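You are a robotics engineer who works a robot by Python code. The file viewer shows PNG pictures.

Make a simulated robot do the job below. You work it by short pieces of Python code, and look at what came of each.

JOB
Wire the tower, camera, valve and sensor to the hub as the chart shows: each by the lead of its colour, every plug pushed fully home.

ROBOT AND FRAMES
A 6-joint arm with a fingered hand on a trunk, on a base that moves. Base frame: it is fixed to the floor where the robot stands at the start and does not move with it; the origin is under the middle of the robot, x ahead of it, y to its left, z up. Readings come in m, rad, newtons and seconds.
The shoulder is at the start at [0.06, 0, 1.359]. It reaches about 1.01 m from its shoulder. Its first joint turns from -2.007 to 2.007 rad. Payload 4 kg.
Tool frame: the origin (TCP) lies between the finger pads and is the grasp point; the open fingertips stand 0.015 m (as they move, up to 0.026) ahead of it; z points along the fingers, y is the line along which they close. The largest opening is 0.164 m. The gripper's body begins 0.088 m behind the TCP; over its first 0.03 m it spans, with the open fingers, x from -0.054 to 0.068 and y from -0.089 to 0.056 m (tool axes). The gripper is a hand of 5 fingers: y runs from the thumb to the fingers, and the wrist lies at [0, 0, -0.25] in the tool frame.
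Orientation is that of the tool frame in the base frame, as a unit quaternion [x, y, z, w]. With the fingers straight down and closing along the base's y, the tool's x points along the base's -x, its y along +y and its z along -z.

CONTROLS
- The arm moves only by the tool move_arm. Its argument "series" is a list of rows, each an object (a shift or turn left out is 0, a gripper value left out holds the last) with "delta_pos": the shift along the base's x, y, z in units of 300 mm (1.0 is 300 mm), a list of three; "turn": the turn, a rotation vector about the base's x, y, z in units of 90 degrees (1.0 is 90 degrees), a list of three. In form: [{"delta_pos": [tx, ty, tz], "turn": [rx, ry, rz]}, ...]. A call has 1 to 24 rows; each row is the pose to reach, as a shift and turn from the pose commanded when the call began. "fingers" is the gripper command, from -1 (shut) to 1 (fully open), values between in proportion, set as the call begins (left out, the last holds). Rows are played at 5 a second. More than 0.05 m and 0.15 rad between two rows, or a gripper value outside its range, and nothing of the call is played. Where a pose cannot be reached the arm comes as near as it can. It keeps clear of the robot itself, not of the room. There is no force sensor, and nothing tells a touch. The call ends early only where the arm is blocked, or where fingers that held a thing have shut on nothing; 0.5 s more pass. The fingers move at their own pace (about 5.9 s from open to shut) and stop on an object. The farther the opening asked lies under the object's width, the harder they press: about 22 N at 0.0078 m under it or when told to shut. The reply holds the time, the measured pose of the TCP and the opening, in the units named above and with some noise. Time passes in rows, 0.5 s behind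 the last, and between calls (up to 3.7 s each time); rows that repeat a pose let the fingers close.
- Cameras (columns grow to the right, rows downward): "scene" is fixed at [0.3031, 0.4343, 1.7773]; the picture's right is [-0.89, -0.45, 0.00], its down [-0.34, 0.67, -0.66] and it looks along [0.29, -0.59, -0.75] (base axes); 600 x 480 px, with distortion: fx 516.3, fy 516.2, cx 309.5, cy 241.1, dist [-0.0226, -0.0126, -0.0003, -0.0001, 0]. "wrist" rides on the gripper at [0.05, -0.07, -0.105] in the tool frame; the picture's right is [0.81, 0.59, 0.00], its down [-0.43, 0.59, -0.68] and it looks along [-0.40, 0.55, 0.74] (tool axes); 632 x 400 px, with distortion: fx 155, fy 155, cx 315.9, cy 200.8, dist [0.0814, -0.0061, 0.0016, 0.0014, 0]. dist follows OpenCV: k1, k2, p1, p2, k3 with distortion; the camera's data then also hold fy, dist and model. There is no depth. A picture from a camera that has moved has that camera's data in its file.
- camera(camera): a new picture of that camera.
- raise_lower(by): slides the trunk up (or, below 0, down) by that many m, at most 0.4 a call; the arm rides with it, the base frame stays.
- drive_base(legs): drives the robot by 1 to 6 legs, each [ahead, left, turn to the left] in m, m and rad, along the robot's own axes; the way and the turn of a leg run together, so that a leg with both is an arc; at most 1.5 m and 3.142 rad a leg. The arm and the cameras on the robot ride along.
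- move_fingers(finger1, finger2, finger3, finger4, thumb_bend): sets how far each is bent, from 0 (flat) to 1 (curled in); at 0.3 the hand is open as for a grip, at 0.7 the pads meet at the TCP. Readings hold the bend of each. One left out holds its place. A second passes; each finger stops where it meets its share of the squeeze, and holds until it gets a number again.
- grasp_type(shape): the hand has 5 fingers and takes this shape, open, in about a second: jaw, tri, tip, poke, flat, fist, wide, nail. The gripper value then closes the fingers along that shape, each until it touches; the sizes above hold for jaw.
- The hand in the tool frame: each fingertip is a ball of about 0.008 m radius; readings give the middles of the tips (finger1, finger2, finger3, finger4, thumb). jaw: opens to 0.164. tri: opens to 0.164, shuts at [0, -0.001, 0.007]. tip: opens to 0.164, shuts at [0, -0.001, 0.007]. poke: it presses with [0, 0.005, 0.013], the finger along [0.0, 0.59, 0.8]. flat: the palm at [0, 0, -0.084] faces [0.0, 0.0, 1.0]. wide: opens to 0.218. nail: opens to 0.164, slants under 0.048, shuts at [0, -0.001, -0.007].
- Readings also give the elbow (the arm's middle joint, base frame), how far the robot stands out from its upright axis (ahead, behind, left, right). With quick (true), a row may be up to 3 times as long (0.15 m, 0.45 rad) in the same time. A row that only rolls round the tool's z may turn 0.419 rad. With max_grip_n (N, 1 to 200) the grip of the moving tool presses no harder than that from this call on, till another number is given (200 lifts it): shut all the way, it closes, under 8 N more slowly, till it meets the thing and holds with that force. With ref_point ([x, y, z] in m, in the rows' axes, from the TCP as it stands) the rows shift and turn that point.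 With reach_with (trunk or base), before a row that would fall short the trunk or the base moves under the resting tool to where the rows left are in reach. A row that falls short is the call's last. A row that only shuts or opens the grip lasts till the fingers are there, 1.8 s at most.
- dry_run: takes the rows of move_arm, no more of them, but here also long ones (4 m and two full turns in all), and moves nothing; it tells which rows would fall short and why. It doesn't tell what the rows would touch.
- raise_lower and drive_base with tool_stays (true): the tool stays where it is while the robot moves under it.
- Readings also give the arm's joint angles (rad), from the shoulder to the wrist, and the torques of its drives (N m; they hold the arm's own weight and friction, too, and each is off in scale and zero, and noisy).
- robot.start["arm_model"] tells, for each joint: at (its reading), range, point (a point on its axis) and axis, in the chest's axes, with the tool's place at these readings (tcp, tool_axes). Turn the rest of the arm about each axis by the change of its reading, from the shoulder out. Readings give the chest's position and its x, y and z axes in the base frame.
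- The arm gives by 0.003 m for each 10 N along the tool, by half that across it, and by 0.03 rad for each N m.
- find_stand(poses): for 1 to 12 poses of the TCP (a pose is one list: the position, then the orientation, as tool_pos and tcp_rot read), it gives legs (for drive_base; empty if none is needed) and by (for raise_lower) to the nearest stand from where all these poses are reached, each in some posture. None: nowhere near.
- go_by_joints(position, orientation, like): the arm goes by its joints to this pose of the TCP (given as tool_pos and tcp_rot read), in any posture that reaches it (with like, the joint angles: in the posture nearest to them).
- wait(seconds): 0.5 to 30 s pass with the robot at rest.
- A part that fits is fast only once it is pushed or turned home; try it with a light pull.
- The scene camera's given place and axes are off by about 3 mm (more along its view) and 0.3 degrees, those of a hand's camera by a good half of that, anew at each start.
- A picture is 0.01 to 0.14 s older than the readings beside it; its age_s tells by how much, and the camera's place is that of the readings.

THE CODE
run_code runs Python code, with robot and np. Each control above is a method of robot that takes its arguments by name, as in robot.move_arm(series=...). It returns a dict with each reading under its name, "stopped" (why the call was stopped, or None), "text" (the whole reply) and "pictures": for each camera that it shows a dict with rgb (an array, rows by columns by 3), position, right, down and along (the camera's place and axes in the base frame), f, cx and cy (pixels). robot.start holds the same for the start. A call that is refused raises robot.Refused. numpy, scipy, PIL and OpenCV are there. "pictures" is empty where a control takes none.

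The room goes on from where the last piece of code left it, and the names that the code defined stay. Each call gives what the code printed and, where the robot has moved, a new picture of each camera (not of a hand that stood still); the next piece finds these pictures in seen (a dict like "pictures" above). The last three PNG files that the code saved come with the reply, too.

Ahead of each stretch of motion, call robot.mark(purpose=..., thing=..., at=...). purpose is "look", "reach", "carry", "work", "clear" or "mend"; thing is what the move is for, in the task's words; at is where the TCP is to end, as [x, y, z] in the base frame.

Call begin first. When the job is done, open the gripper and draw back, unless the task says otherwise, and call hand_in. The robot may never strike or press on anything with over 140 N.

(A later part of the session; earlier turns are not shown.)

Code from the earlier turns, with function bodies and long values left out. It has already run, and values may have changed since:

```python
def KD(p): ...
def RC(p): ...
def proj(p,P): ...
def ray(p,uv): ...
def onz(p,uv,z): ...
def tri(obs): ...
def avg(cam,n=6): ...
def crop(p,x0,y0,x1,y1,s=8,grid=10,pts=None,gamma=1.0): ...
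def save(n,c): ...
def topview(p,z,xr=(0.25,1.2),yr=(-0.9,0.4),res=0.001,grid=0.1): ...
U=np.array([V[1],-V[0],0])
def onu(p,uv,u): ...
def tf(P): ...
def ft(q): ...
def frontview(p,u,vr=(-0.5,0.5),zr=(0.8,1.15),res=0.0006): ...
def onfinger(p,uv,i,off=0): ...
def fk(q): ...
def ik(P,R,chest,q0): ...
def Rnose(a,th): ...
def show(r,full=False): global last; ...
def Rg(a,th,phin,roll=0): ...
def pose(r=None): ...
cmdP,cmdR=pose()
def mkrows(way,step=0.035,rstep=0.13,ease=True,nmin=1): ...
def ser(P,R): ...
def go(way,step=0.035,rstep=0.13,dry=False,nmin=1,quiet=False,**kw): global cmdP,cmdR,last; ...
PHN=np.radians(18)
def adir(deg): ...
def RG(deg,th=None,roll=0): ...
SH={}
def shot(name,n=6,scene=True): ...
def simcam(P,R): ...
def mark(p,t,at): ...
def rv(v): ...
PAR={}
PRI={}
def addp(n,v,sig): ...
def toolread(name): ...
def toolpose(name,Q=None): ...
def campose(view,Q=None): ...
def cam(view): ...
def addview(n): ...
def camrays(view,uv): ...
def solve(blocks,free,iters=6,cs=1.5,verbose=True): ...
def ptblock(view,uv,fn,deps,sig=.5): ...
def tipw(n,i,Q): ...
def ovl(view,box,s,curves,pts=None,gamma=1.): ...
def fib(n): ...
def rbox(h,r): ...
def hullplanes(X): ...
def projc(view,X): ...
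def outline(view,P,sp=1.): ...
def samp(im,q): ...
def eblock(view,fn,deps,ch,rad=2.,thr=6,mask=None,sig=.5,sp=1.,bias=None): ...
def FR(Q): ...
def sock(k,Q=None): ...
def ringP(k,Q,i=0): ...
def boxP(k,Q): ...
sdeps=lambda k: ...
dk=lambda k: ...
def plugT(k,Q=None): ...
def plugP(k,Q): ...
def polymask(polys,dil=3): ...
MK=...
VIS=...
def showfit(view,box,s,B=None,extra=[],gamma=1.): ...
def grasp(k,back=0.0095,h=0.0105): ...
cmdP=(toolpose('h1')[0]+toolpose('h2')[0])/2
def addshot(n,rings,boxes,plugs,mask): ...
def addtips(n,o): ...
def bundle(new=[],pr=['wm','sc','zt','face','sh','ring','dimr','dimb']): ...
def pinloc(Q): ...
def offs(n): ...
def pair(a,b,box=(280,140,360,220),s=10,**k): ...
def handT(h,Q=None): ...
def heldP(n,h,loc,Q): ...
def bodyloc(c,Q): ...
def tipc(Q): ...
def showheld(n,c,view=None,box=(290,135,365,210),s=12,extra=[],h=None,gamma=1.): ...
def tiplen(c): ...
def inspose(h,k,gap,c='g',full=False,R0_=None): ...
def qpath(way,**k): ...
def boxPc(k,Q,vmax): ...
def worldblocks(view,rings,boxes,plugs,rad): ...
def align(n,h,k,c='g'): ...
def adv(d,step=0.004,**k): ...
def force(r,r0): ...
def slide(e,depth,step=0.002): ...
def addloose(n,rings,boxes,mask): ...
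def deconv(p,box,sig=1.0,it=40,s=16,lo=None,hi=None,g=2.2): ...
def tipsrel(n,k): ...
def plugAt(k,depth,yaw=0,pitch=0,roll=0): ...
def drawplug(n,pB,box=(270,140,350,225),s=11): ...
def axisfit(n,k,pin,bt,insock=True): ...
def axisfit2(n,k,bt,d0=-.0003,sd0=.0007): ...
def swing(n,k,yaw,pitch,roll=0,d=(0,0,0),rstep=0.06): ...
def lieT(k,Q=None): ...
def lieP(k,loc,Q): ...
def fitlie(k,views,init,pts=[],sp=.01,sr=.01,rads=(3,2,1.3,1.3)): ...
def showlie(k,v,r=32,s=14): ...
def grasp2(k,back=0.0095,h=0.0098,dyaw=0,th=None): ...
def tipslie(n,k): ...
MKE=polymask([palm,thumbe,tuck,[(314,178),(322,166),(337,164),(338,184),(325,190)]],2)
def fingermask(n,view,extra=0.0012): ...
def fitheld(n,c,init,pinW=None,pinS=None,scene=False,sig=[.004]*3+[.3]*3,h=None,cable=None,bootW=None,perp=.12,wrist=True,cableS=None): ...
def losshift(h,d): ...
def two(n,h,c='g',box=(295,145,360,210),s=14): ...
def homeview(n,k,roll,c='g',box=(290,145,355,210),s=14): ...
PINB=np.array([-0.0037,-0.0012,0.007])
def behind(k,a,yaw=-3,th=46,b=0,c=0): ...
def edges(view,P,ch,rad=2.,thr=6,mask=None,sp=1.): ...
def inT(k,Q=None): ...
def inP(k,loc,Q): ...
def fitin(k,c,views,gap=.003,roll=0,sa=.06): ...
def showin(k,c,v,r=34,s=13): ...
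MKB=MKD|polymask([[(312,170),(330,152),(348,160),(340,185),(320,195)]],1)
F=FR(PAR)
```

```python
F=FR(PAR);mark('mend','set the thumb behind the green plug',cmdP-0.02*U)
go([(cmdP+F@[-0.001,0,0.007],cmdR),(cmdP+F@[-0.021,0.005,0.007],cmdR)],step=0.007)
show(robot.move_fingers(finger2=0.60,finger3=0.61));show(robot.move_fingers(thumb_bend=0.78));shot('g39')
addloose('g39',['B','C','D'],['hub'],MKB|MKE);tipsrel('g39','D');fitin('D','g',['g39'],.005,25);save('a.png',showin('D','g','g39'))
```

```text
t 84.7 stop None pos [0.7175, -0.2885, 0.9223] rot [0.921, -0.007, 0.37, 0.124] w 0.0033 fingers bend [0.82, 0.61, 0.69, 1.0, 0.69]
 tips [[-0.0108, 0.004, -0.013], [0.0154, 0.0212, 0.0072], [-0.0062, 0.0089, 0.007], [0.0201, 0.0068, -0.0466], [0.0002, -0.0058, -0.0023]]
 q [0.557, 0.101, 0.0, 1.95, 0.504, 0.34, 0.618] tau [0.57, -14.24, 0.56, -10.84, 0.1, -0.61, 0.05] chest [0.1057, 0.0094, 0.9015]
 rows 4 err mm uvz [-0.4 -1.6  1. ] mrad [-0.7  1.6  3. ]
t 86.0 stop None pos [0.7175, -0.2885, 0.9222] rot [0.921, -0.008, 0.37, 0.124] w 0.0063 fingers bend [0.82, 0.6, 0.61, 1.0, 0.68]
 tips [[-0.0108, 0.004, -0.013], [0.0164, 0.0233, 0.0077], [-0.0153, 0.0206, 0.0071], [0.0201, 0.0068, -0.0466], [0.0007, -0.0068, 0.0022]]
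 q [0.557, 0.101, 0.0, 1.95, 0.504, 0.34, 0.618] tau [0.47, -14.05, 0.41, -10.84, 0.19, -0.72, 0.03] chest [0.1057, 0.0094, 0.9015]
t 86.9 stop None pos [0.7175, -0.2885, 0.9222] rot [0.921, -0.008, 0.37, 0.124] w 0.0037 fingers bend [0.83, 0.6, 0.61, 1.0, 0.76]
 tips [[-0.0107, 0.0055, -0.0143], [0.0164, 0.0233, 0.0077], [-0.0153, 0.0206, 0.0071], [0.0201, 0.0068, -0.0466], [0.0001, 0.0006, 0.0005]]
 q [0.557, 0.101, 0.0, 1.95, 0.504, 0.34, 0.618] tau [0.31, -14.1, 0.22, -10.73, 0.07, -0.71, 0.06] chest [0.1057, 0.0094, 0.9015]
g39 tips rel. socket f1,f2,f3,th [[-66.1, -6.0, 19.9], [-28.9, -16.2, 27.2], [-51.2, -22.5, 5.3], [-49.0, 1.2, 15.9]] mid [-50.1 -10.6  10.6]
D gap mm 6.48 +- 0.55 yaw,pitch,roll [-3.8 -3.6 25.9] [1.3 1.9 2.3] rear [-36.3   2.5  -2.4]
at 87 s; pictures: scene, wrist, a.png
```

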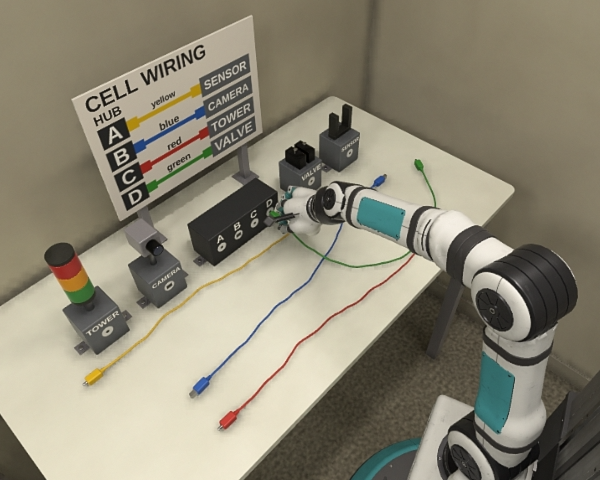

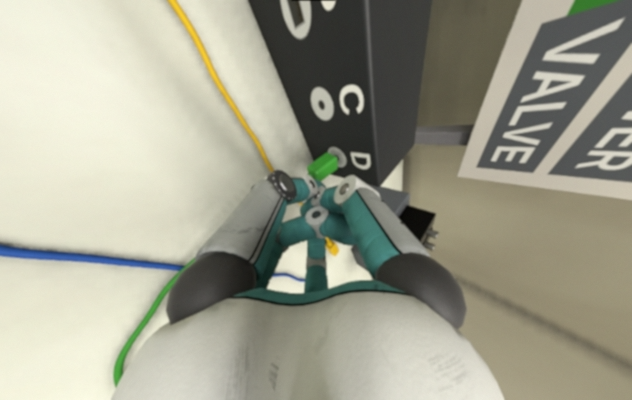

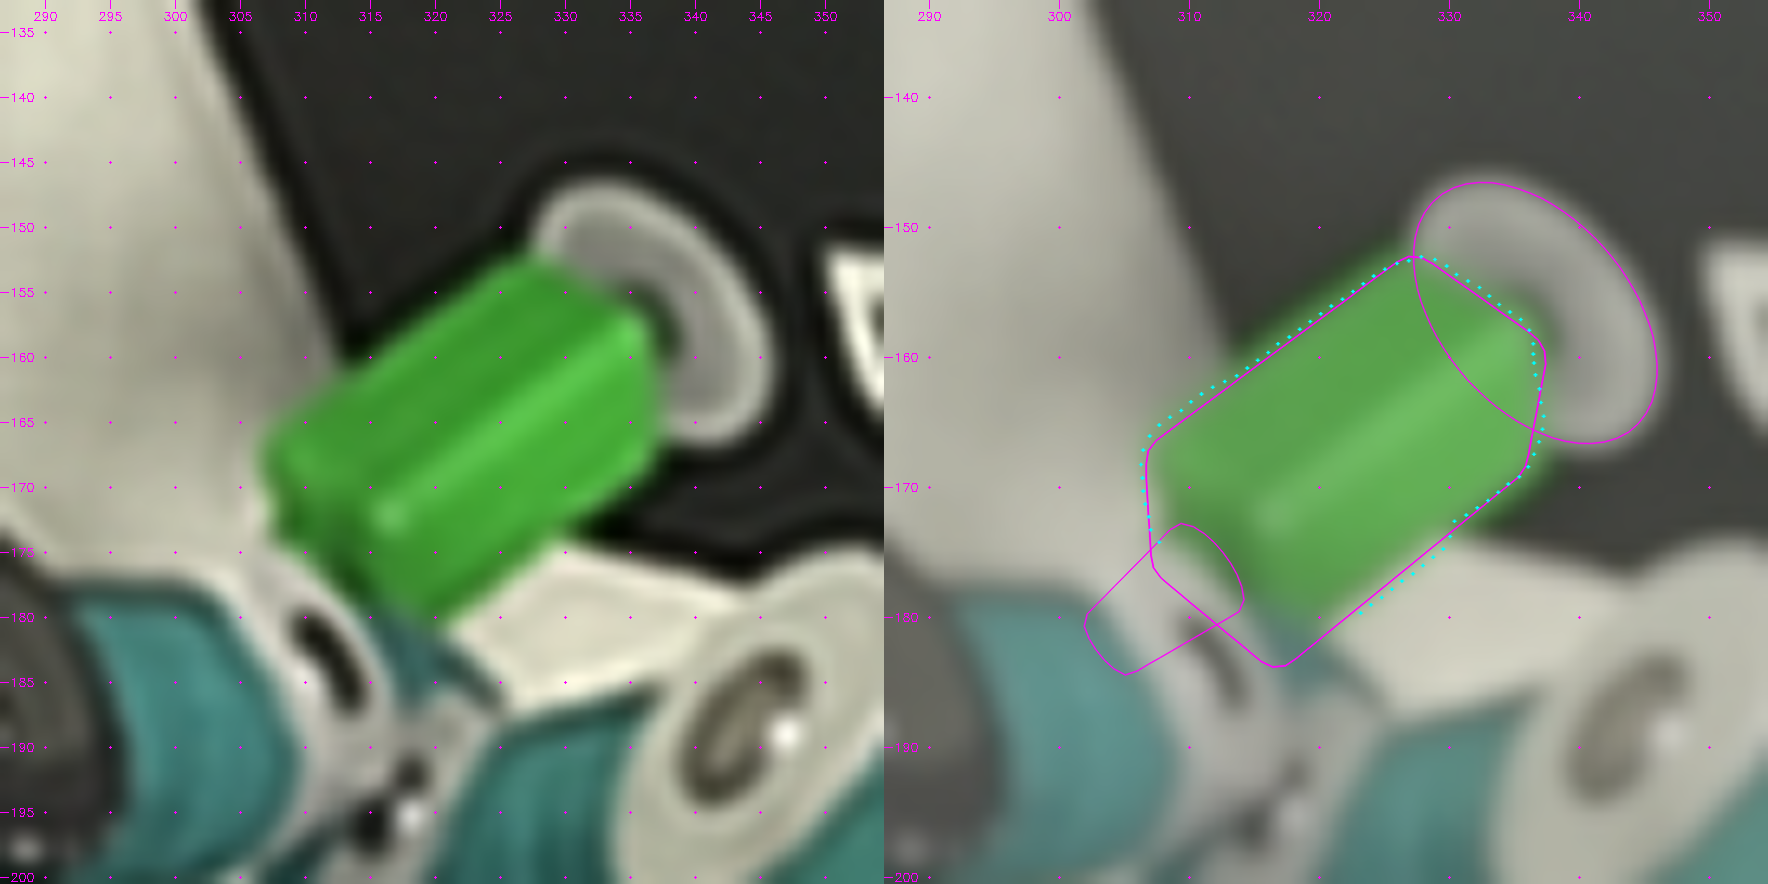

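```python
import inspect
shot('g40')
from PIL import Image
Image.fromarray(np.clip(SH['g40']['rgb'],0,255).astype(np.uint8)).resize((1264,800),Image.LANCZOS).save('/tmp/w.png')
Image.fromarray(np.clip(SH['g40_s']['rgb'],0,255).astype(np.uint8)).resize((1200,960),Image.LANCZOS).save('/tmp/s.png')
print(last['text'])
```

```text
time: 86.9
tool_pos: [0.7175, -0.2885, 0.9222]
tcp_rot: [0.921, -0.008, 0.37, 0.124]
gripper_width: 0.0037
shape: fingers
bend: [0.83, 0.6, 0.61, 1.0, 0.76]
fingertips: [[-0.0107, 0.0055, -0.0143], [0.0164, 0.0233, 0.0077], [-0.0153, 0.0206, 0.0071], [0.0201, 0.0068, -0.0466], [0.0001, 0.0006, 0.0005]]
joint angles: [0.557, 0.101, 0.0, 1.95, 0.504, 0.34, 0.618]
joint torques: [0.31, -14.1, 0.22, -10.73, 0.07, -0.71, 0.06]
elbow: [0.2322, -0.0298, 1.2491]
trunk travel left (down, up): [-0.427, 0.563]
robot x, y, heading: [0.1021, 0.0085, 0.002]
stands out: [0.641, 0.31, 0.308, 0.35]
chest position: [0.1057, 0.0094, 0.9015]
chest axes: [[1.0, -0.0017, -0.0009], [0.0017, 1.0, -0.0001], [0.0009, 0.0001, 1.0]]
at 87 s; pictures: w.png, s.png
```

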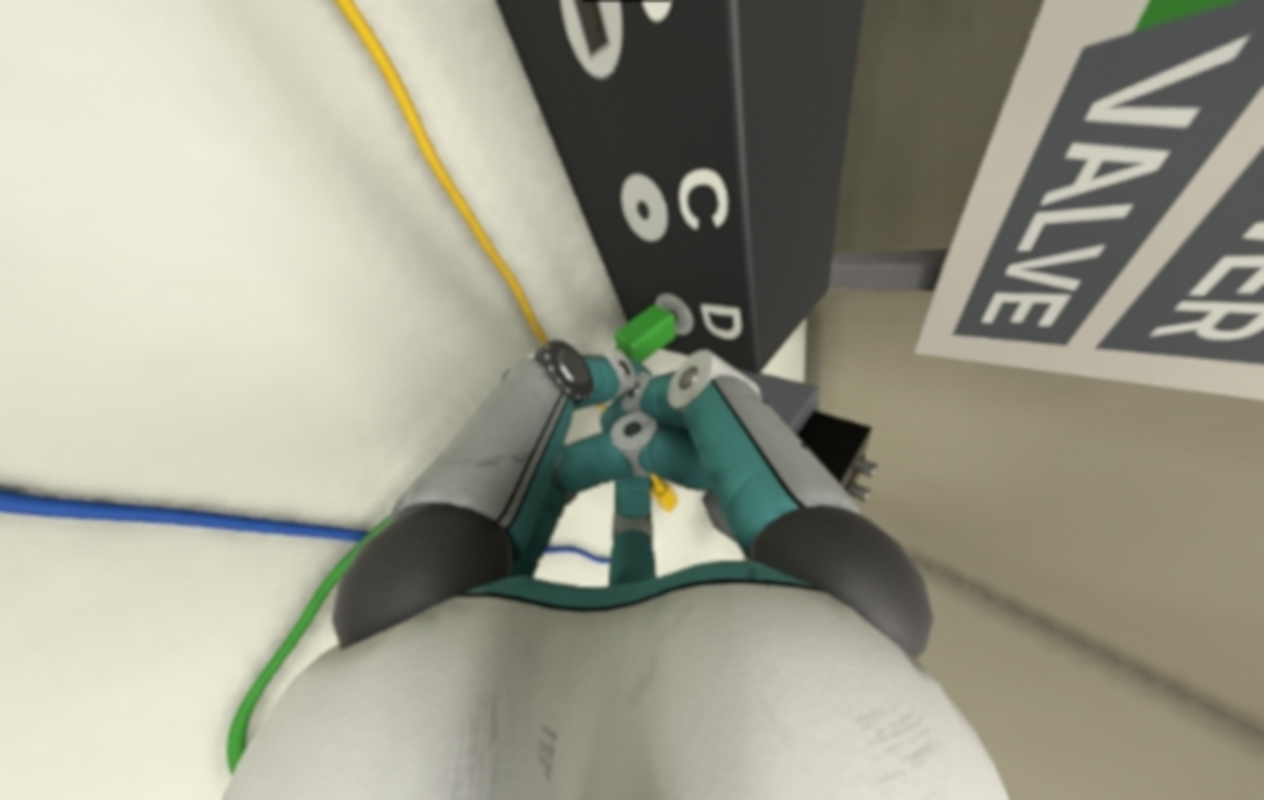

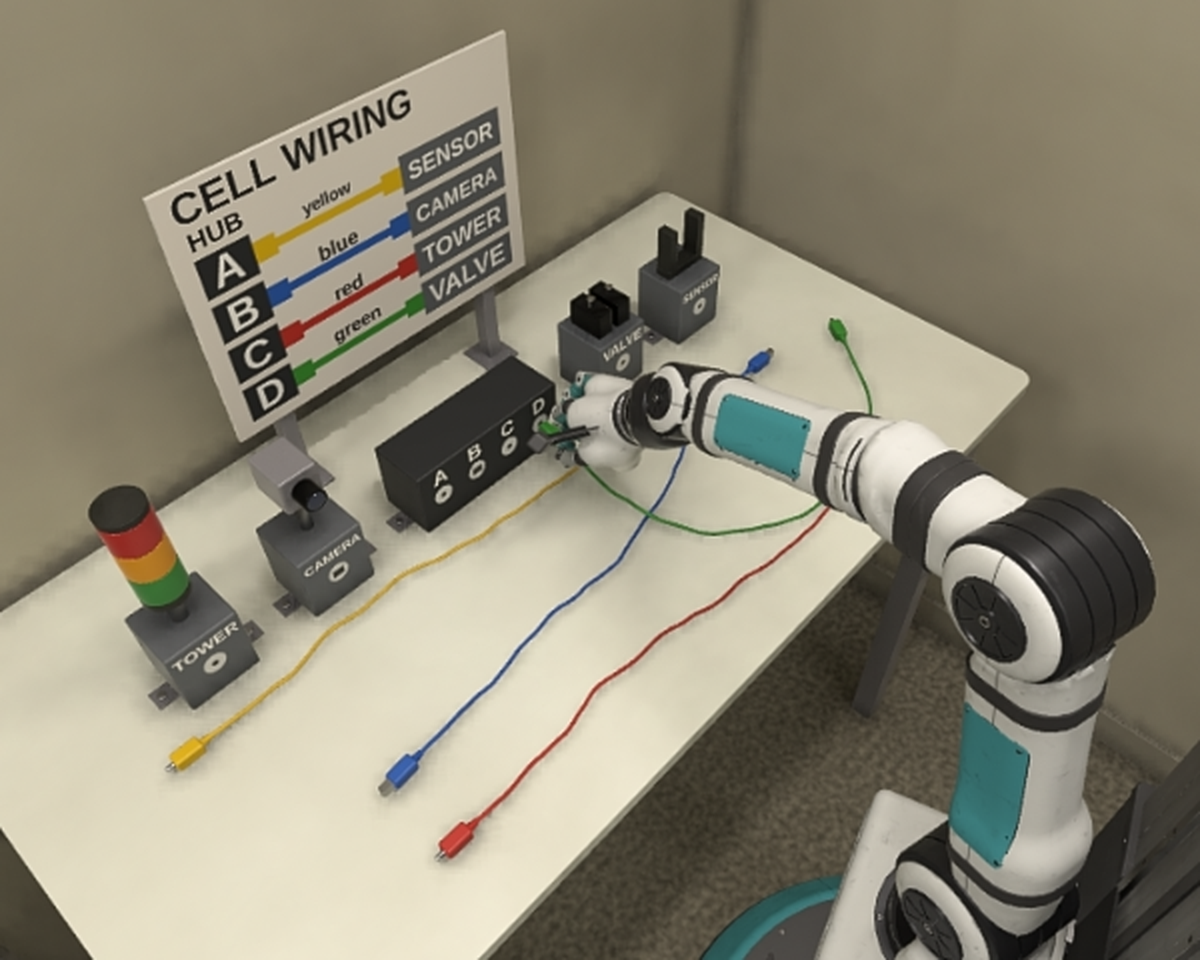

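```python
print(MK.keys(), [ (k,VIS[k]) for k in list(VIS)[-2:]])
mark('work','green plug into hub D',cmdP+FR(PAR)@[.012,.002,-.008])
adv([.003,.0035,-.009],step=.004)
shot('g41');addloose('g41',['B','C'],['hub'],MK['g39']);tipsrel('g41','D');fitin('D','g',['g41','g41_s'],.006,26)
print(force(last,SH['g39']['r']))
save(showin('D','g','g41'),'/tmp/a.png') if save.__code__.co_varnames[0]!='name' else None
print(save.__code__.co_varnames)
```

```text
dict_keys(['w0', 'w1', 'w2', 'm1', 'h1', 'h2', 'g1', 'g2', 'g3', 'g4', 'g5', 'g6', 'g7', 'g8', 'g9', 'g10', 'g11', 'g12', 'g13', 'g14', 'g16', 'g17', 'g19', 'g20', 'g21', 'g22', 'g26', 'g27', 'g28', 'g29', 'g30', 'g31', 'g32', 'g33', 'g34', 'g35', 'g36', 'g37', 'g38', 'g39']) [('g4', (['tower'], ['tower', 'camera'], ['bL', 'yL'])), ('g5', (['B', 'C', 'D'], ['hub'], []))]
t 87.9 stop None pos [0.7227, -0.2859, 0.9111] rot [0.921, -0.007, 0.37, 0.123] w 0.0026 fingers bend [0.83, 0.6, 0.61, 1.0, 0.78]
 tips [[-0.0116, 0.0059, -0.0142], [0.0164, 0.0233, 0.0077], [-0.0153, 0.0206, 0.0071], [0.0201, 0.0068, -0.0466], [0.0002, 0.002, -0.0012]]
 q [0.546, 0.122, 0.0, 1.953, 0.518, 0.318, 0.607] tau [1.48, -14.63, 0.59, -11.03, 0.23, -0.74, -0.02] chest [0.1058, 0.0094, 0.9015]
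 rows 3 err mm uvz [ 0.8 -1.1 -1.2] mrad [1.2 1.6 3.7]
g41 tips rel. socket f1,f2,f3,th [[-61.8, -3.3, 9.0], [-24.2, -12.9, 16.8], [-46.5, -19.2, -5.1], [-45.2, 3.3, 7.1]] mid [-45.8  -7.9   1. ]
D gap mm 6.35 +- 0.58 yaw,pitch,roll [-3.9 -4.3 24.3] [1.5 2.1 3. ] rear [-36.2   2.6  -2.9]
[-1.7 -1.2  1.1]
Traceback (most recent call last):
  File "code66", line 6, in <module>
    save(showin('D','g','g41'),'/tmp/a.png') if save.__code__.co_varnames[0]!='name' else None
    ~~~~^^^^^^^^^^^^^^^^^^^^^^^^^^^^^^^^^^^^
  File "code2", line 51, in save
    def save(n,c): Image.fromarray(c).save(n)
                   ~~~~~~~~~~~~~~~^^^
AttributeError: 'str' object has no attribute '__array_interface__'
at 88 s; pictures: scene, wrist
```

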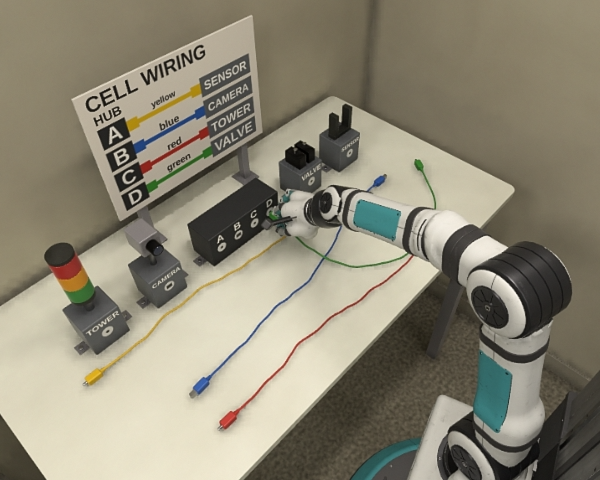

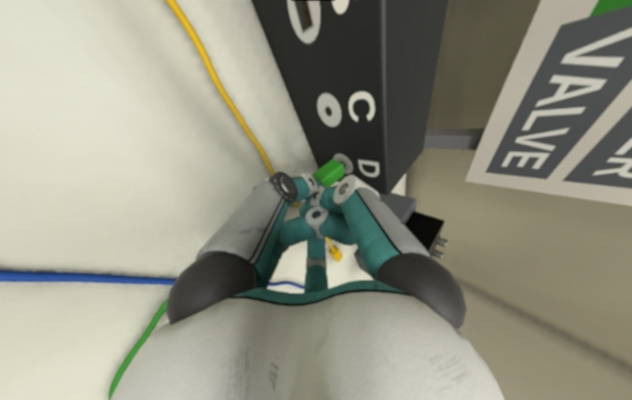

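```python
F=FR(PAR)
go([(cmdP+F@[.001,.0015,-.0015],cmdR),(cmdP+F@[.004,.001,-.0015],cmdR),(cmdP+F@[.008,-.0015,0.0],cmdR)],step=.002)
shot('g42');addloose('g42',['B','C'],['hub'],MK['g39']);tipsrel('g42','D');fitin('D','g',['g42','g42_s'],.006,26)
print(force(last,SH['g41']['r']))
save('/tmp/a.png',showin('D','g','g42'))
```

```text
t 89.7 stop None pos [0.7286, -0.289, 0.9131] rot [0.921, -0.008, 0.37, 0.124] w 0.0026 fingers bend [0.84, 0.6, 0.61, 1.0, 0.77]
 tips [[-0.0122, 0.0064, -0.015], [0.0164, 0.0233, 0.0077], [-0.0153, 0.0206, 0.0071], [0.0201, 0.0068, -0.0466], [0.0002, 0.0025, -0.0021]]
 q [0.545, 0.138, 0.0, 1.932, 0.506, 0.321, 0.621] tau [0.21, -13.29, 0.67, -10.93, 0.25, -0.87, 0.03] chest [0.1053, 0.0095, 0.9015]
 rows 6 err mm uvz [-0.6 -0.9  0.8] mrad [0.1 1.4 1.2]
g42 tips rel. socket f1,f2,f3,th [[-56.8, -4.5, 10.4], [-18.3, -13.4, 17.9], [-40.6, -19.7, -3.9], [-39.9, 2.3, 9.0]] mid [-40.2  -8.7   2.6]
D gap mm 6.05 +- 0.6 yaw,pitch,roll [-3.  -5.5 25. ] [1.7 2.4 3.6] rear [-35.8   2.   -3.6]
[ 4.1  1.  -2.2]
at 90 s; pictures: scene, wrist, a.png
```

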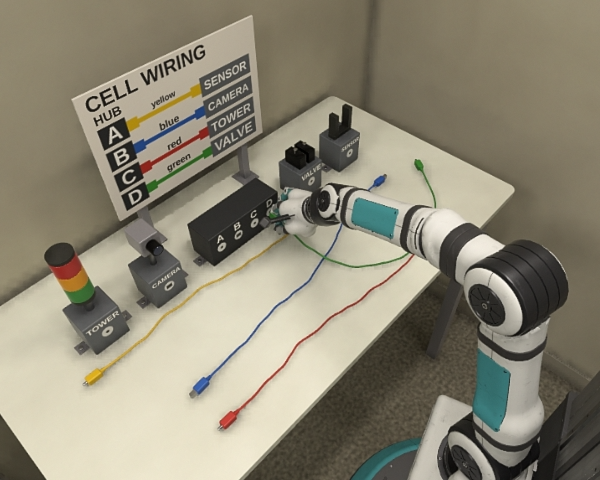

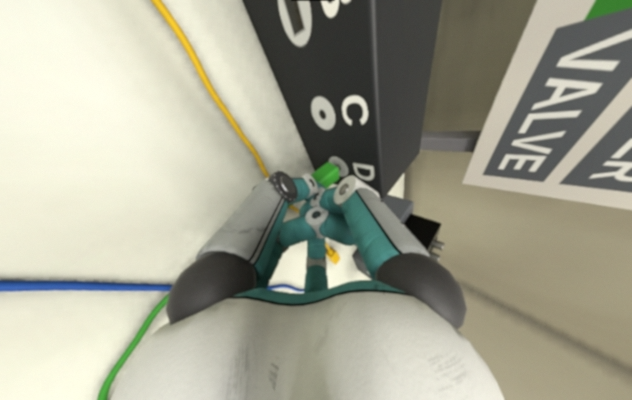

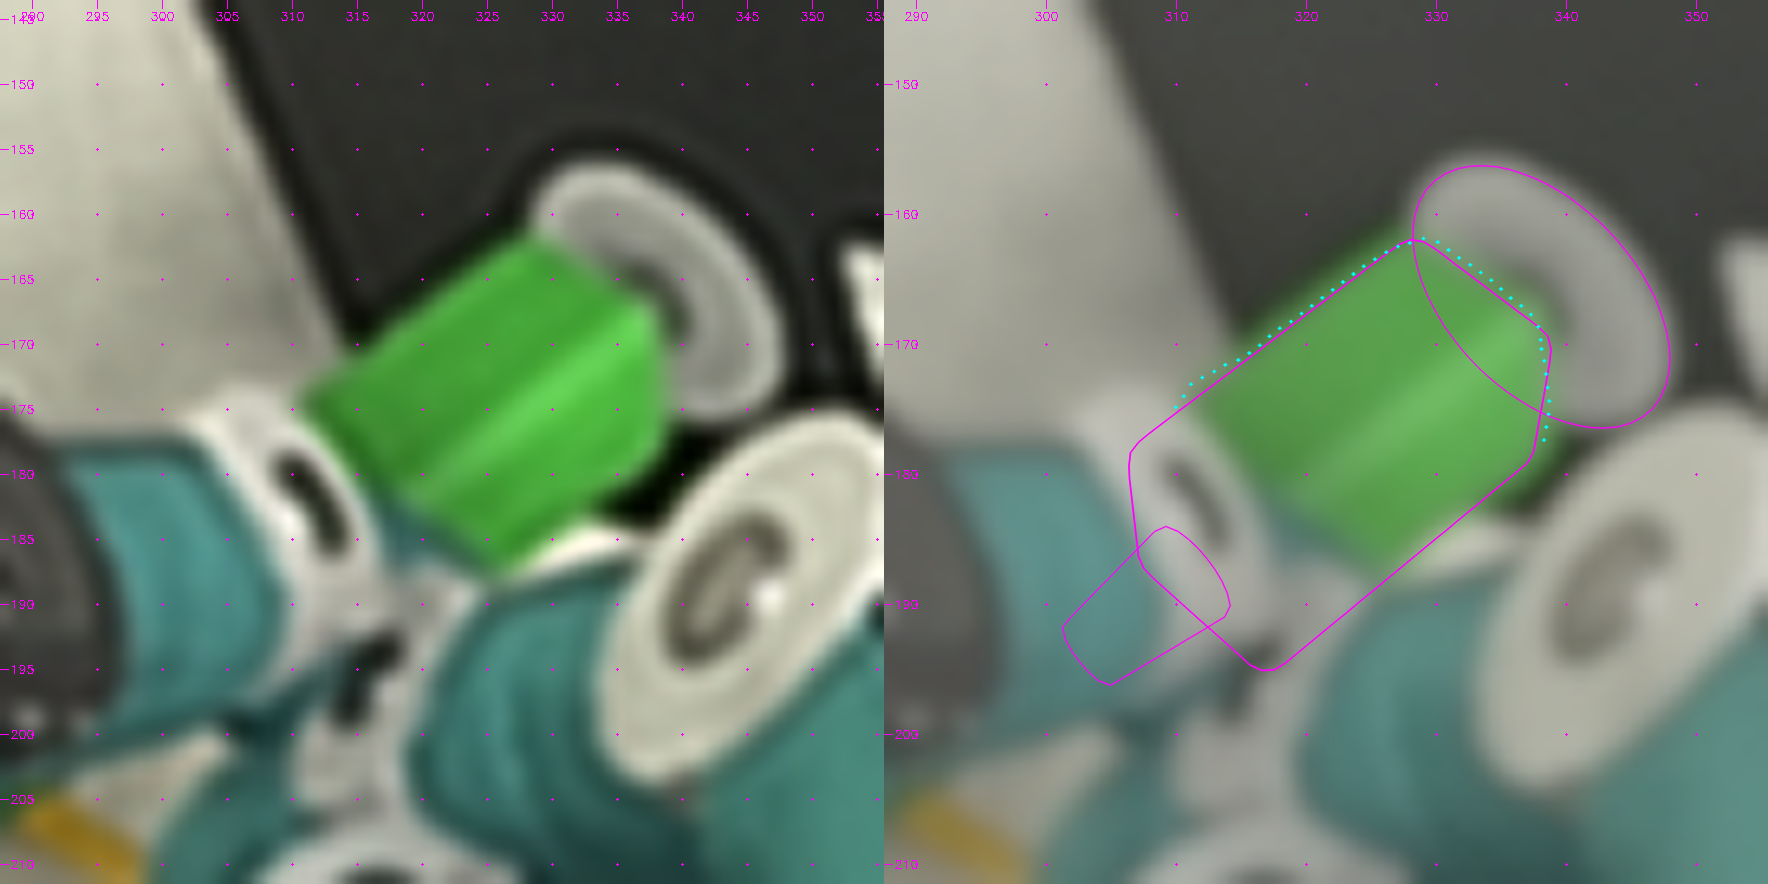

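```python
print(PINB,np.degrees(PHN))
def pinchpt(r_t,r_3): return np.array([-.588*r_3,.809*r_3-r_t,.014])/2
PS=pinchpt(.0102,.0112);print(PS)
R=cmdR.copy();tg=sock('D')+F@[-.0450,.0028,-.0036]-R@PS
off=offs('g41');print('offs',(off@F*1e3).round(1),(offs('g42')@F*1e3).round(1));tg=tg-off
print((tg-cmdP)@F*1e3)
mark('mend','green plug in hub D',tg)
go([(cmdP+F@[-.004,0,.003],R),(tg+F@[-.002,0,.017],R)],step=.006,quiet=True)
show(robot.move_fingers(thumb_bend=.62))
go([(tg,R)],step=.006)
shot('g43');addloose('g43',['B','C'],['hub'],MK['g39']);tipsrel('g43','D');fitin('D','g',['g43','g43_s'],.006,26)
print(force(last,SH['g41']['r']))
save('/tmp/a.png',showin('D','g','g43'))
```

```text
[-0.0037 -0.0012  0.007 ] 18.0
[-0.0032928 -0.0005696  0.007    ]
offs [-6.4  0.5 -1.2] [-0.5  0.  -0.1]
[-2.91348098 -1.71541537 -2.08208322]
 rows 3 err mm uvz [-0.7 -0.7 -0.5] mrad [0.1 1.4 1.2]
t 91.9 stop None pos [0.7233, -0.289, 0.9263] rot [0.921, -0.009, 0.37, 0.124] w 0.0196 fingers bend [0.82, 0.6, 0.61, 1.0, 0.63]
 tips [[-0.0111, 0.0044, -0.0128], [0.0164, 0.0233, 0.0077], [-0.0153, 0.0206, 0.0071], [0.0201, 0.0068, -0.0466], [-0.0005, -0.0226, 0.0063]]
 q [0.553, 0.112, 0.0, 1.923, 0.478, 0.353, 0.648] tau [0.3, -14.34, 0.58, -10.96, 0.16, -0.68, 0.02] chest [0.1057, 0.0094, 0.9015]
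t 93.0 stop None pos [0.7255, -0.2897, 0.9117] rot [0.921, -0.008, 0.37, 0.124] w 0.0205 fingers bend [0.82, 0.6, 0.61, 1.0, 0.62]
 tips [[-0.0111, 0.0044, -0.0128], [0.0164, 0.0233, 0.0077], [-0.0153, 0.0206, 0.0071], [0.0201, 0.0068, -0.0466], [0.0004, -0.0238, 0.0064]]
 q [0.55, 0.136, 0.0, 1.939, 0.525, 0.318, 0.599] tau [0.77, -14.63, 0.21, -10.37, 0.22, -0.74, 0.02] chest [0.1057, 0.0094, 0.9015]
 rows 3 err mm uvz [-0.5 -0.7  1.5] mrad [0.1 1.4 1.2]
g43 tips rel. socket f1,f2,f3,th [[-56.4, -4.4, 7.2], [-19.9, -15.5, 16.0], [-42.2, -21.8, -5.8], [-39.7, 25.2, -4.6]] mid [-41.    1.7  -5.2]
D gap mm 6.22 +- 0.58 yaw,pitch,roll [-3.6 -3.8 28.6] [1.4 2.1 2.4] rear [-36.1   2.4  -2.5]
[ 0.3  0.8 -0.5]
at 93 s; pictures: scene, wrist, a.png
```

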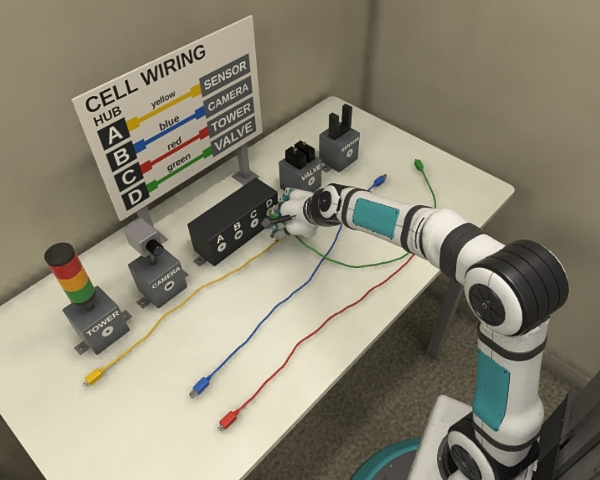

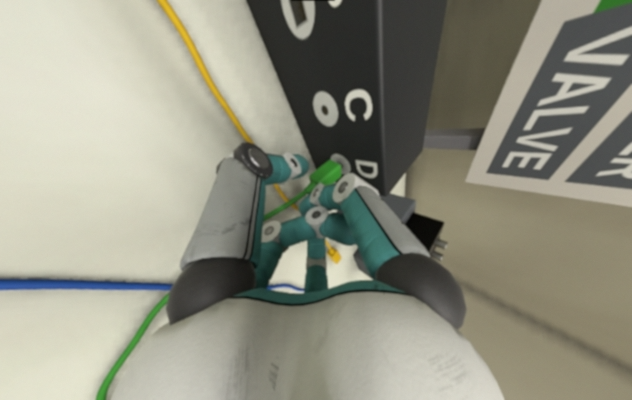

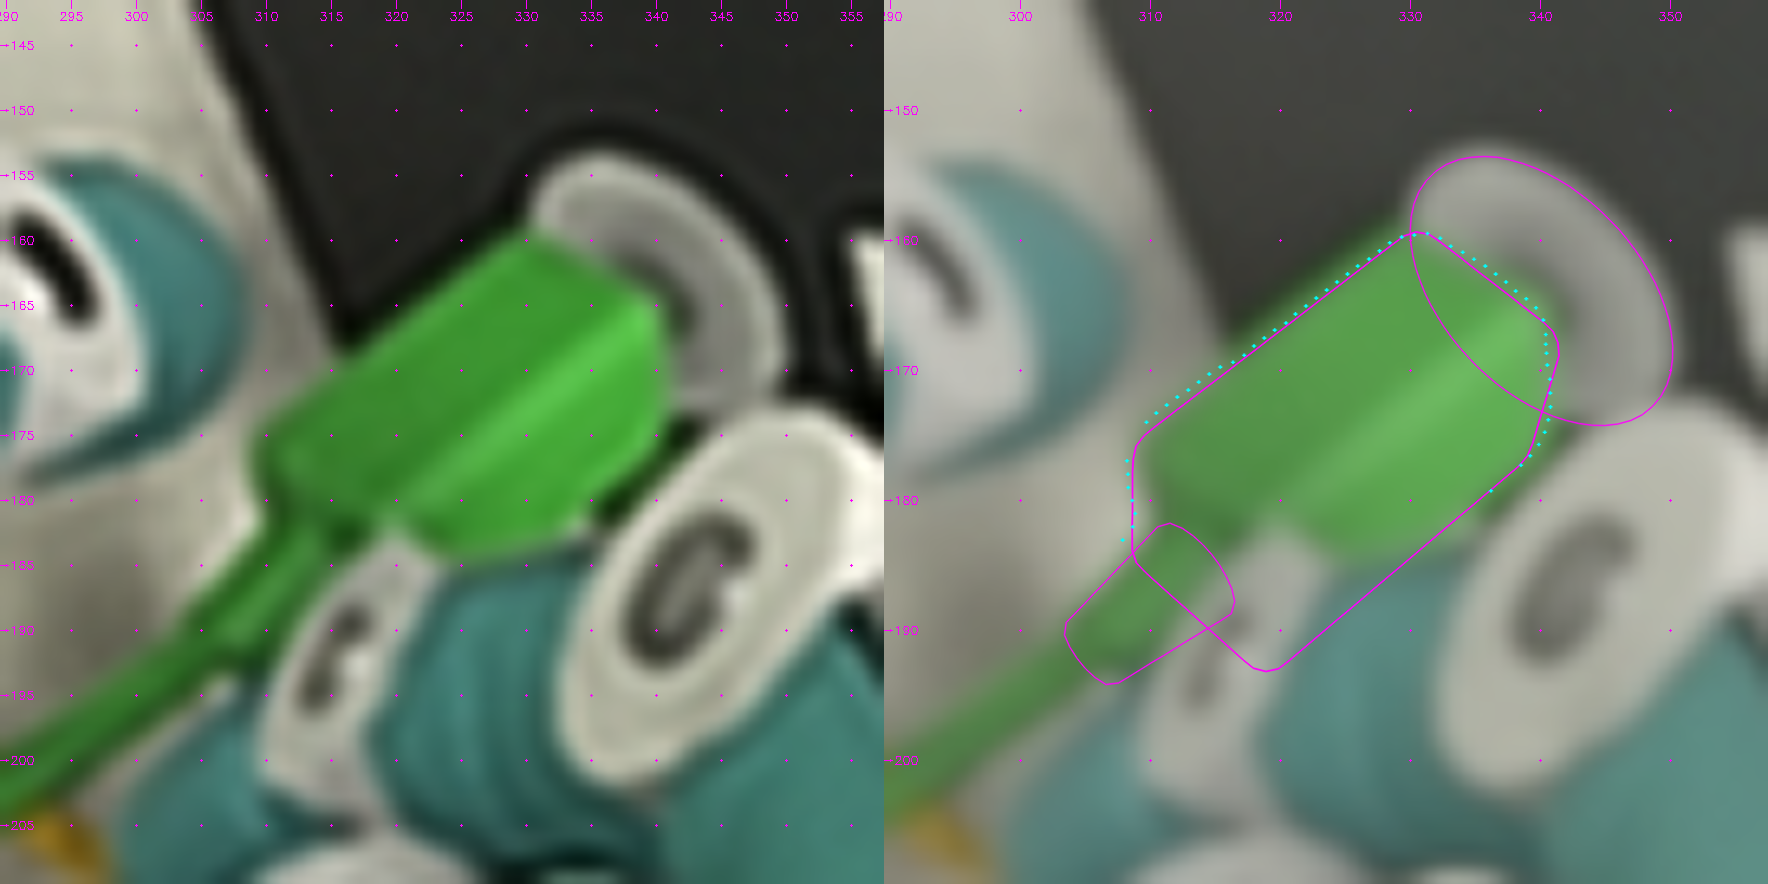

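```python
adv([-.0072,.0006,-.0005],step=.005,quiet=True)
show(robot.move_fingers(thumb_bend=.685,finger3=.70))
def chk(n,k,c='g',rings=['B','C'],boxes=['hub'],gap=.005,roll=26,ref=None,mask=None):
    shot(n);addloose(n,rings,boxes,MK['g39'] if mask is None else mask);t=tipsrel(n,k);fitin(k,c,[n,n+'_s'],gap,roll)
    if ref: print('force',force(last,SH[ref]['r']))
    save('/tmp/a.png',showin(k,c,n));return t
chk('g44','D',ref='g43');
```

```text
rows 2 err mm uvz [ 0.1 -0.9 -0.3] mrad [1.9 1.4 1.9]
t 94.9 stop None pos [0.7194, -0.2877, 0.9094] rot [0.921, -0.008, 0.37, 0.123] w 0.0118 fingers bend [0.82, 0.6, 0.68, 1.0, 0.68]
 tips [[-0.0111, 0.0044, -0.0128], [0.0164, 0.0233, 0.0077], [-0.006, 0.0084, 0.0069], [0.0201, 0.0068, -0.0466], [0.0005, -0.0125, 0.0074]]
 q [0.555, 0.119, 0.0, 1.962, 0.541, 0.314, 0.579] tau [-0.07, -14.3, 0.24, -10.43, 0.17, -0.54, -0.01] chest [0.1057, 0.0093, 0.9015]
g44 tips rel. socket f1,f2,f3,th [[-63.9, -4.7, 6.1], [-27.3, -15.8, 14.9], [-45.6, -7.7, -3.2], [-44.5, 14.1, -3.8]] mid [-45.    3.2  -3.5]
D gap mm 5.51 +- 0.6 yaw,pitch,roll [-3.1 -5.2 27.3] [1.6 2.3 2.5] rear [-35.3   2.   -3.4]
force [ 0.7  1.2 -0.4]
at 95 s; pictures: scene, wrist, a.png
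```

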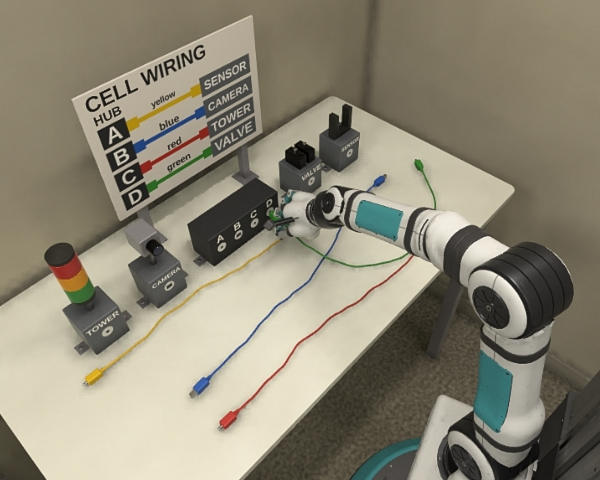

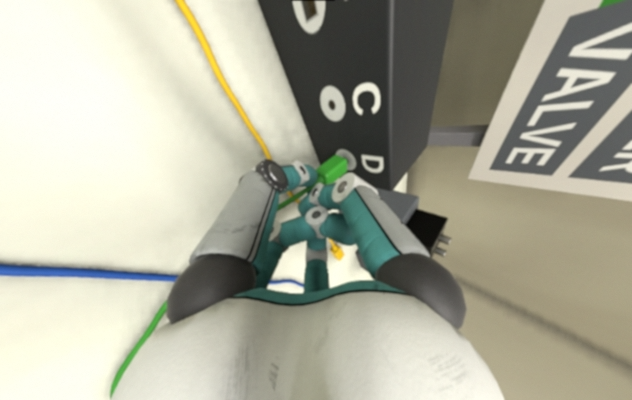

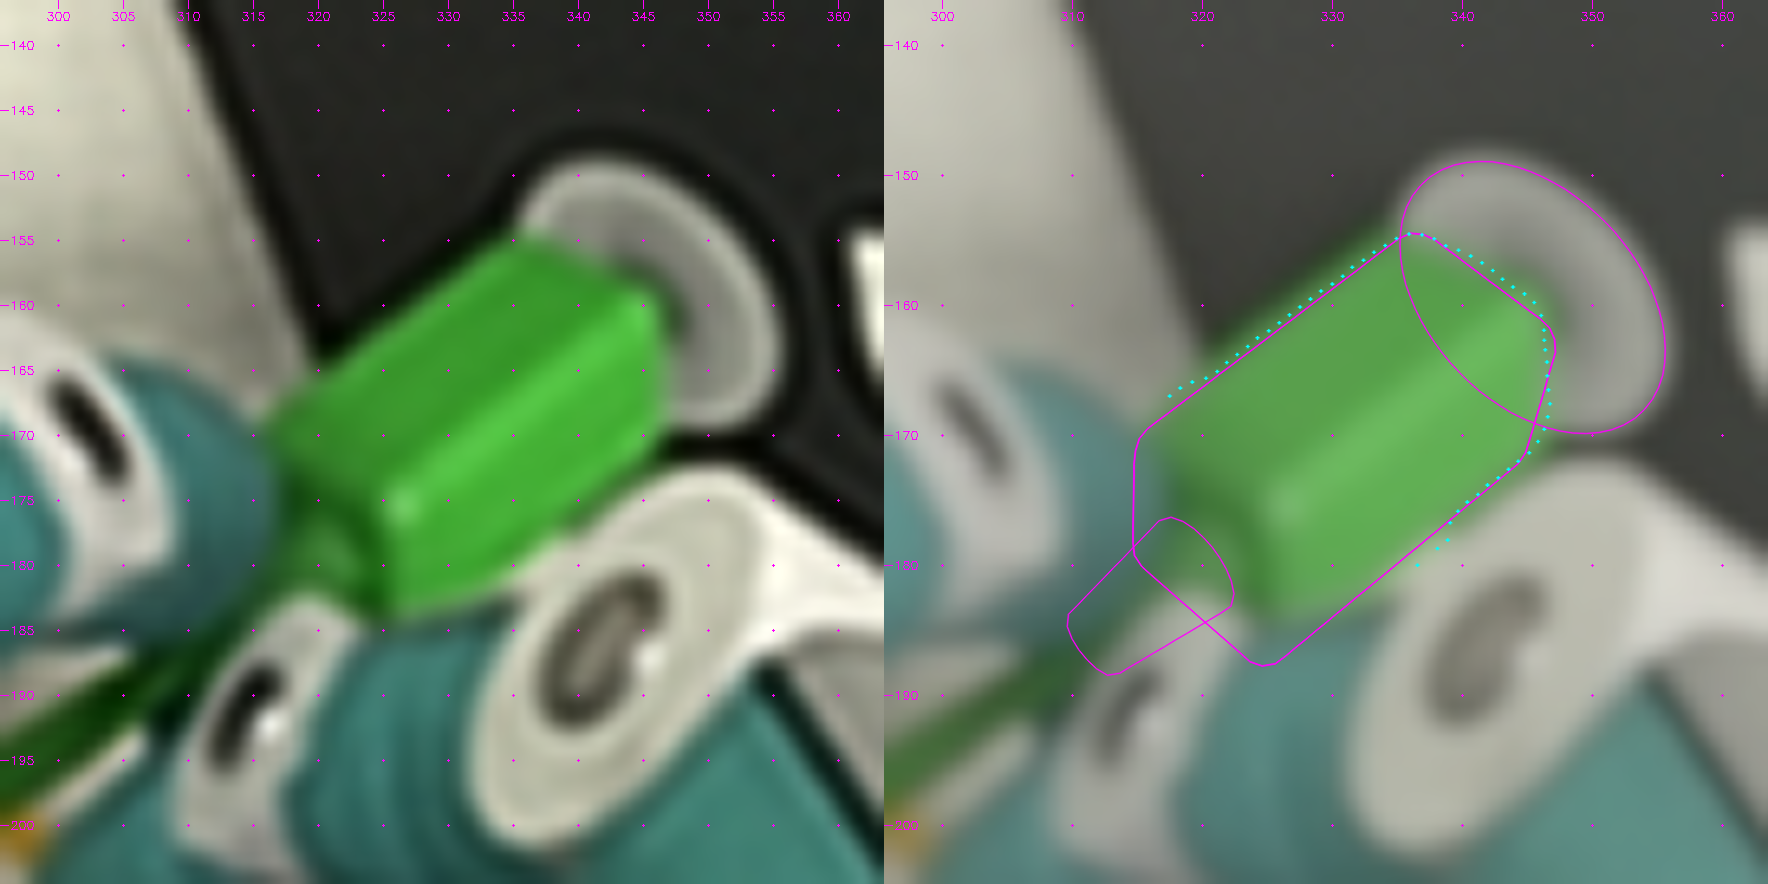

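```python
mark('work','green plug into hub D',cmdP+F@[.012,-.002,.002])
show(robot.move_fingers(thumb_bend=.702,finger3=.715))
go([(cmdP+F@[.003,-.0005,0],cmdR),(cmdP+F@[.006,-.0015,.001],cmdR),(cmdP+F@[.011,-.0027,.002],cmdR)],step=.002)
chk('g45','D',ref='g43');
```

```text
t 96.2 stop None pos [0.7178, -0.2872, 0.9102] rot [0.921, -0.008, 0.369, 0.124] w 0.0088 fingers bend [0.82, 0.6, 0.69, 1.0, 0.75]
 tips [[-0.0111, 0.0044, -0.0128], [0.0164, 0.0233, 0.0077], [-0.0034, 0.0101, 0.007], [0.0201, 0.0068, -0.0466], [0.0001, -0.0056, 0.0062]]
 q [0.555, 0.115, 0.0, 1.965, 0.541, 0.314, 0.579] tau [0.05, -14.53, 0.44, -12.06, 0.24, -0.98, 0.0] chest [0.1055, 0.0095, 0.9015]
t 97.9 stop None pos [0.7266, -0.2907, 0.9115] rot [0.922, -0.007, 0.368, 0.122] w 0.0111 fingers bend [0.83, 0.6, 0.69, 1.0, 0.7]
 tips [[-0.0111, 0.0031, -0.0127], [0.0164, 0.0233, 0.0077], [-0.0067, 0.0076, 0.007], [0.0201, 0.0068, -0.0466], [-0.0005, -0.0112, 0.0061]]
 q [0.555, 0.14, 0.0, 1.93, 0.525, 0.33, 0.595] tau [0.9, -14.84, 0.18, -13.49, 0.42, -1.99, 0.09] chest [0.106, 0.0096, 0.9025]
 rows 6 err mm uvz [-2.9  0.7 -0.2] mrad [3.3 6.  4. ]
g45 tips rel. socket f1,f2,f3,th [[-56.5, -4.5, 7.9], [-19.8, -16.8, 16.9], [-38.6, -8.2, -1.8], [-38.4, 11.6, -1.1]] mid [-38.5   1.7  -1.5]
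D gap mm 1.26 +- 0.48 yaw,pitch,roll [-1.5 -2.6 31. ] [1.7 2.3 1.9] rear [-31.2   0.8  -1.5]
force [ 7.4 -1.6  0.7]
at 98 s; pictures: scene, wrist, a.png
```

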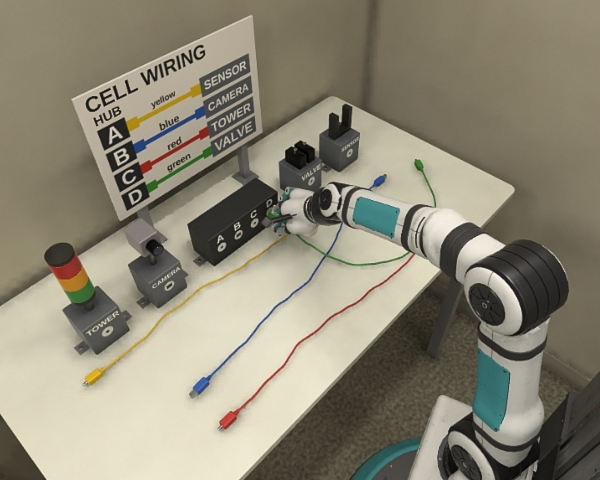

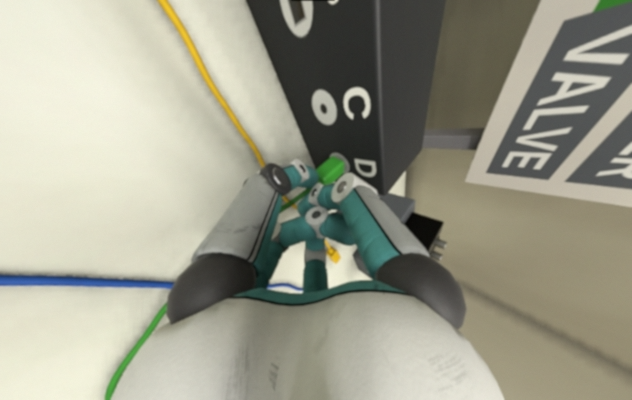

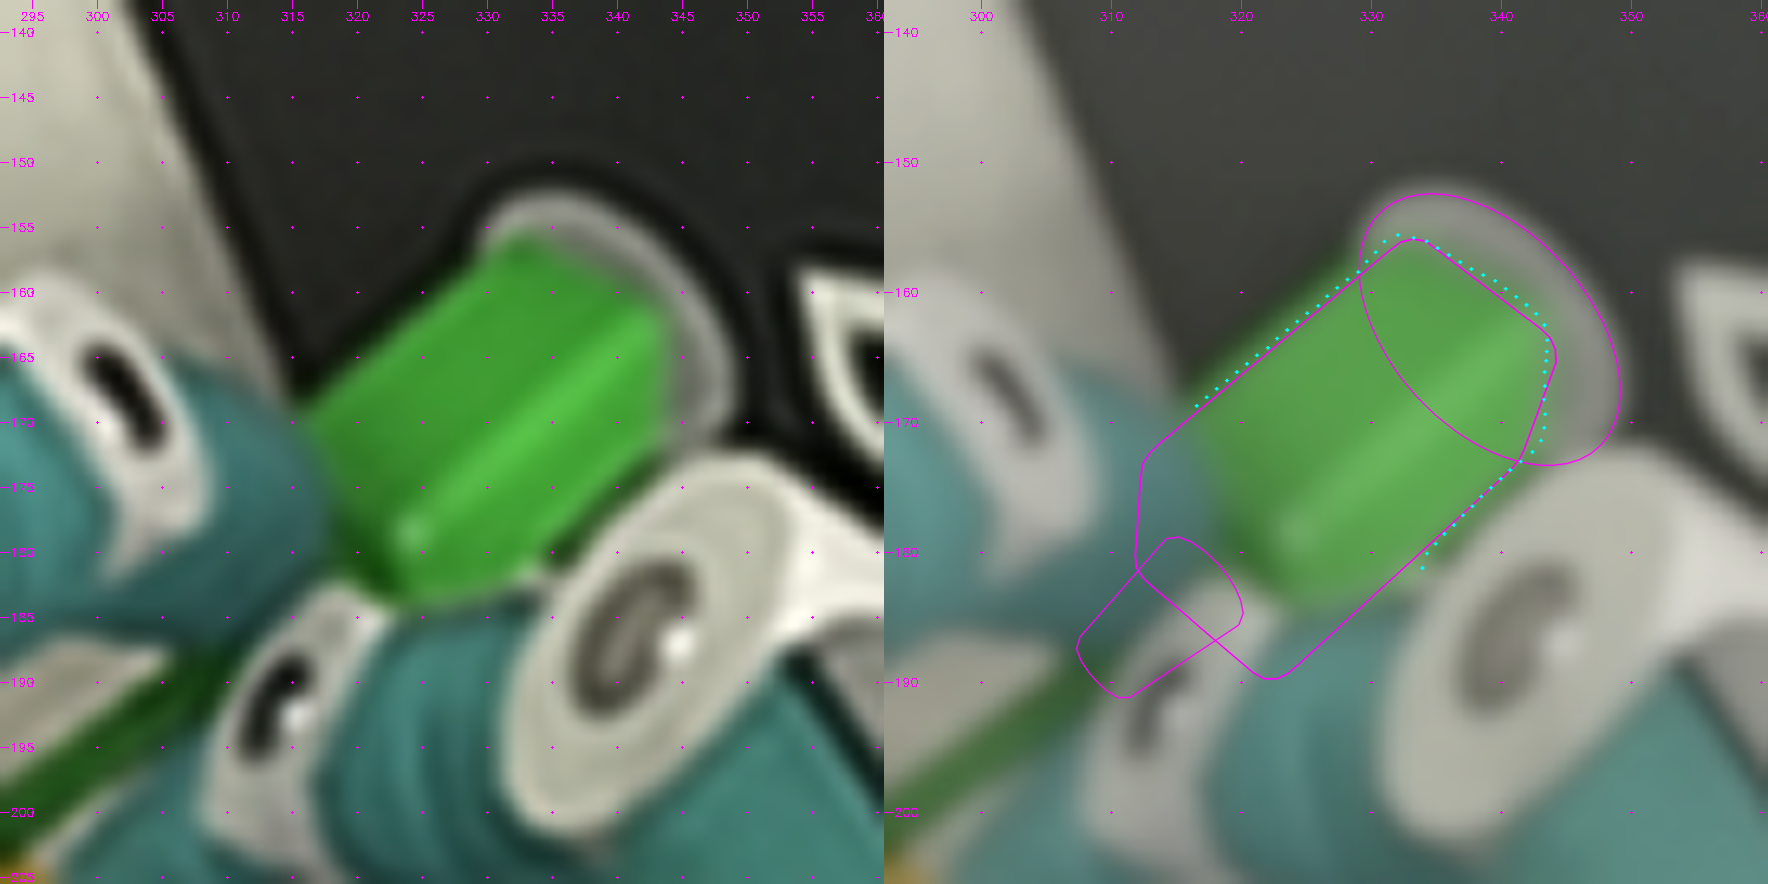

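```python
adv([.007,-.0015,.0003],step=.002)
chk('g46','D',ref='g43',gap=.001,roll=28);
```

```text
t 99.2 stop None pos [0.7286, -0.2945, 0.913] rot [0.922, -0.006, 0.368, 0.12] w 0.0121 fingers bend [0.82, 0.6, 0.69, 1.0, 0.7]
 tips [[-0.0111, 0.0031, -0.0127], [0.0164, 0.0233, 0.0077], [-0.0082, 0.0074, 0.0069], [0.0201, 0.0068, -0.0466], [0.0, -0.0118, 0.0072]]
 q [0.557, 0.152, 0.0, 1.911, 0.52, 0.342, 0.6] tau [0.45, -12.17, 0.42, -15.1, 0.64, -3.2, 0.08] chest [0.1039, 0.0099, 0.9005]
 rows 4 err mm uvz [-6.9 -0.8  1. ] mrad [6.2 6.2 7.3]
g46 tips rel. socket f1,f2,f3,th [[-53.6, -6.1, 9.4], [-16.8, -18.3, 18.2], [-36.8, -9.9, -1.4], [-34.5, 10.8, -0.2]] mid [-35.7   0.5  -0.8]
D gap mm 0.85 +- 0.44 yaw,pitch,roll [ 0.9 -2.  24. ] [1.7 2.2 2.4] rear [-30.8  -0.5  -1.2]
force [18.7 -3.2 -3.2]
at 99 s; pictures: scene, wrist, a.png
```

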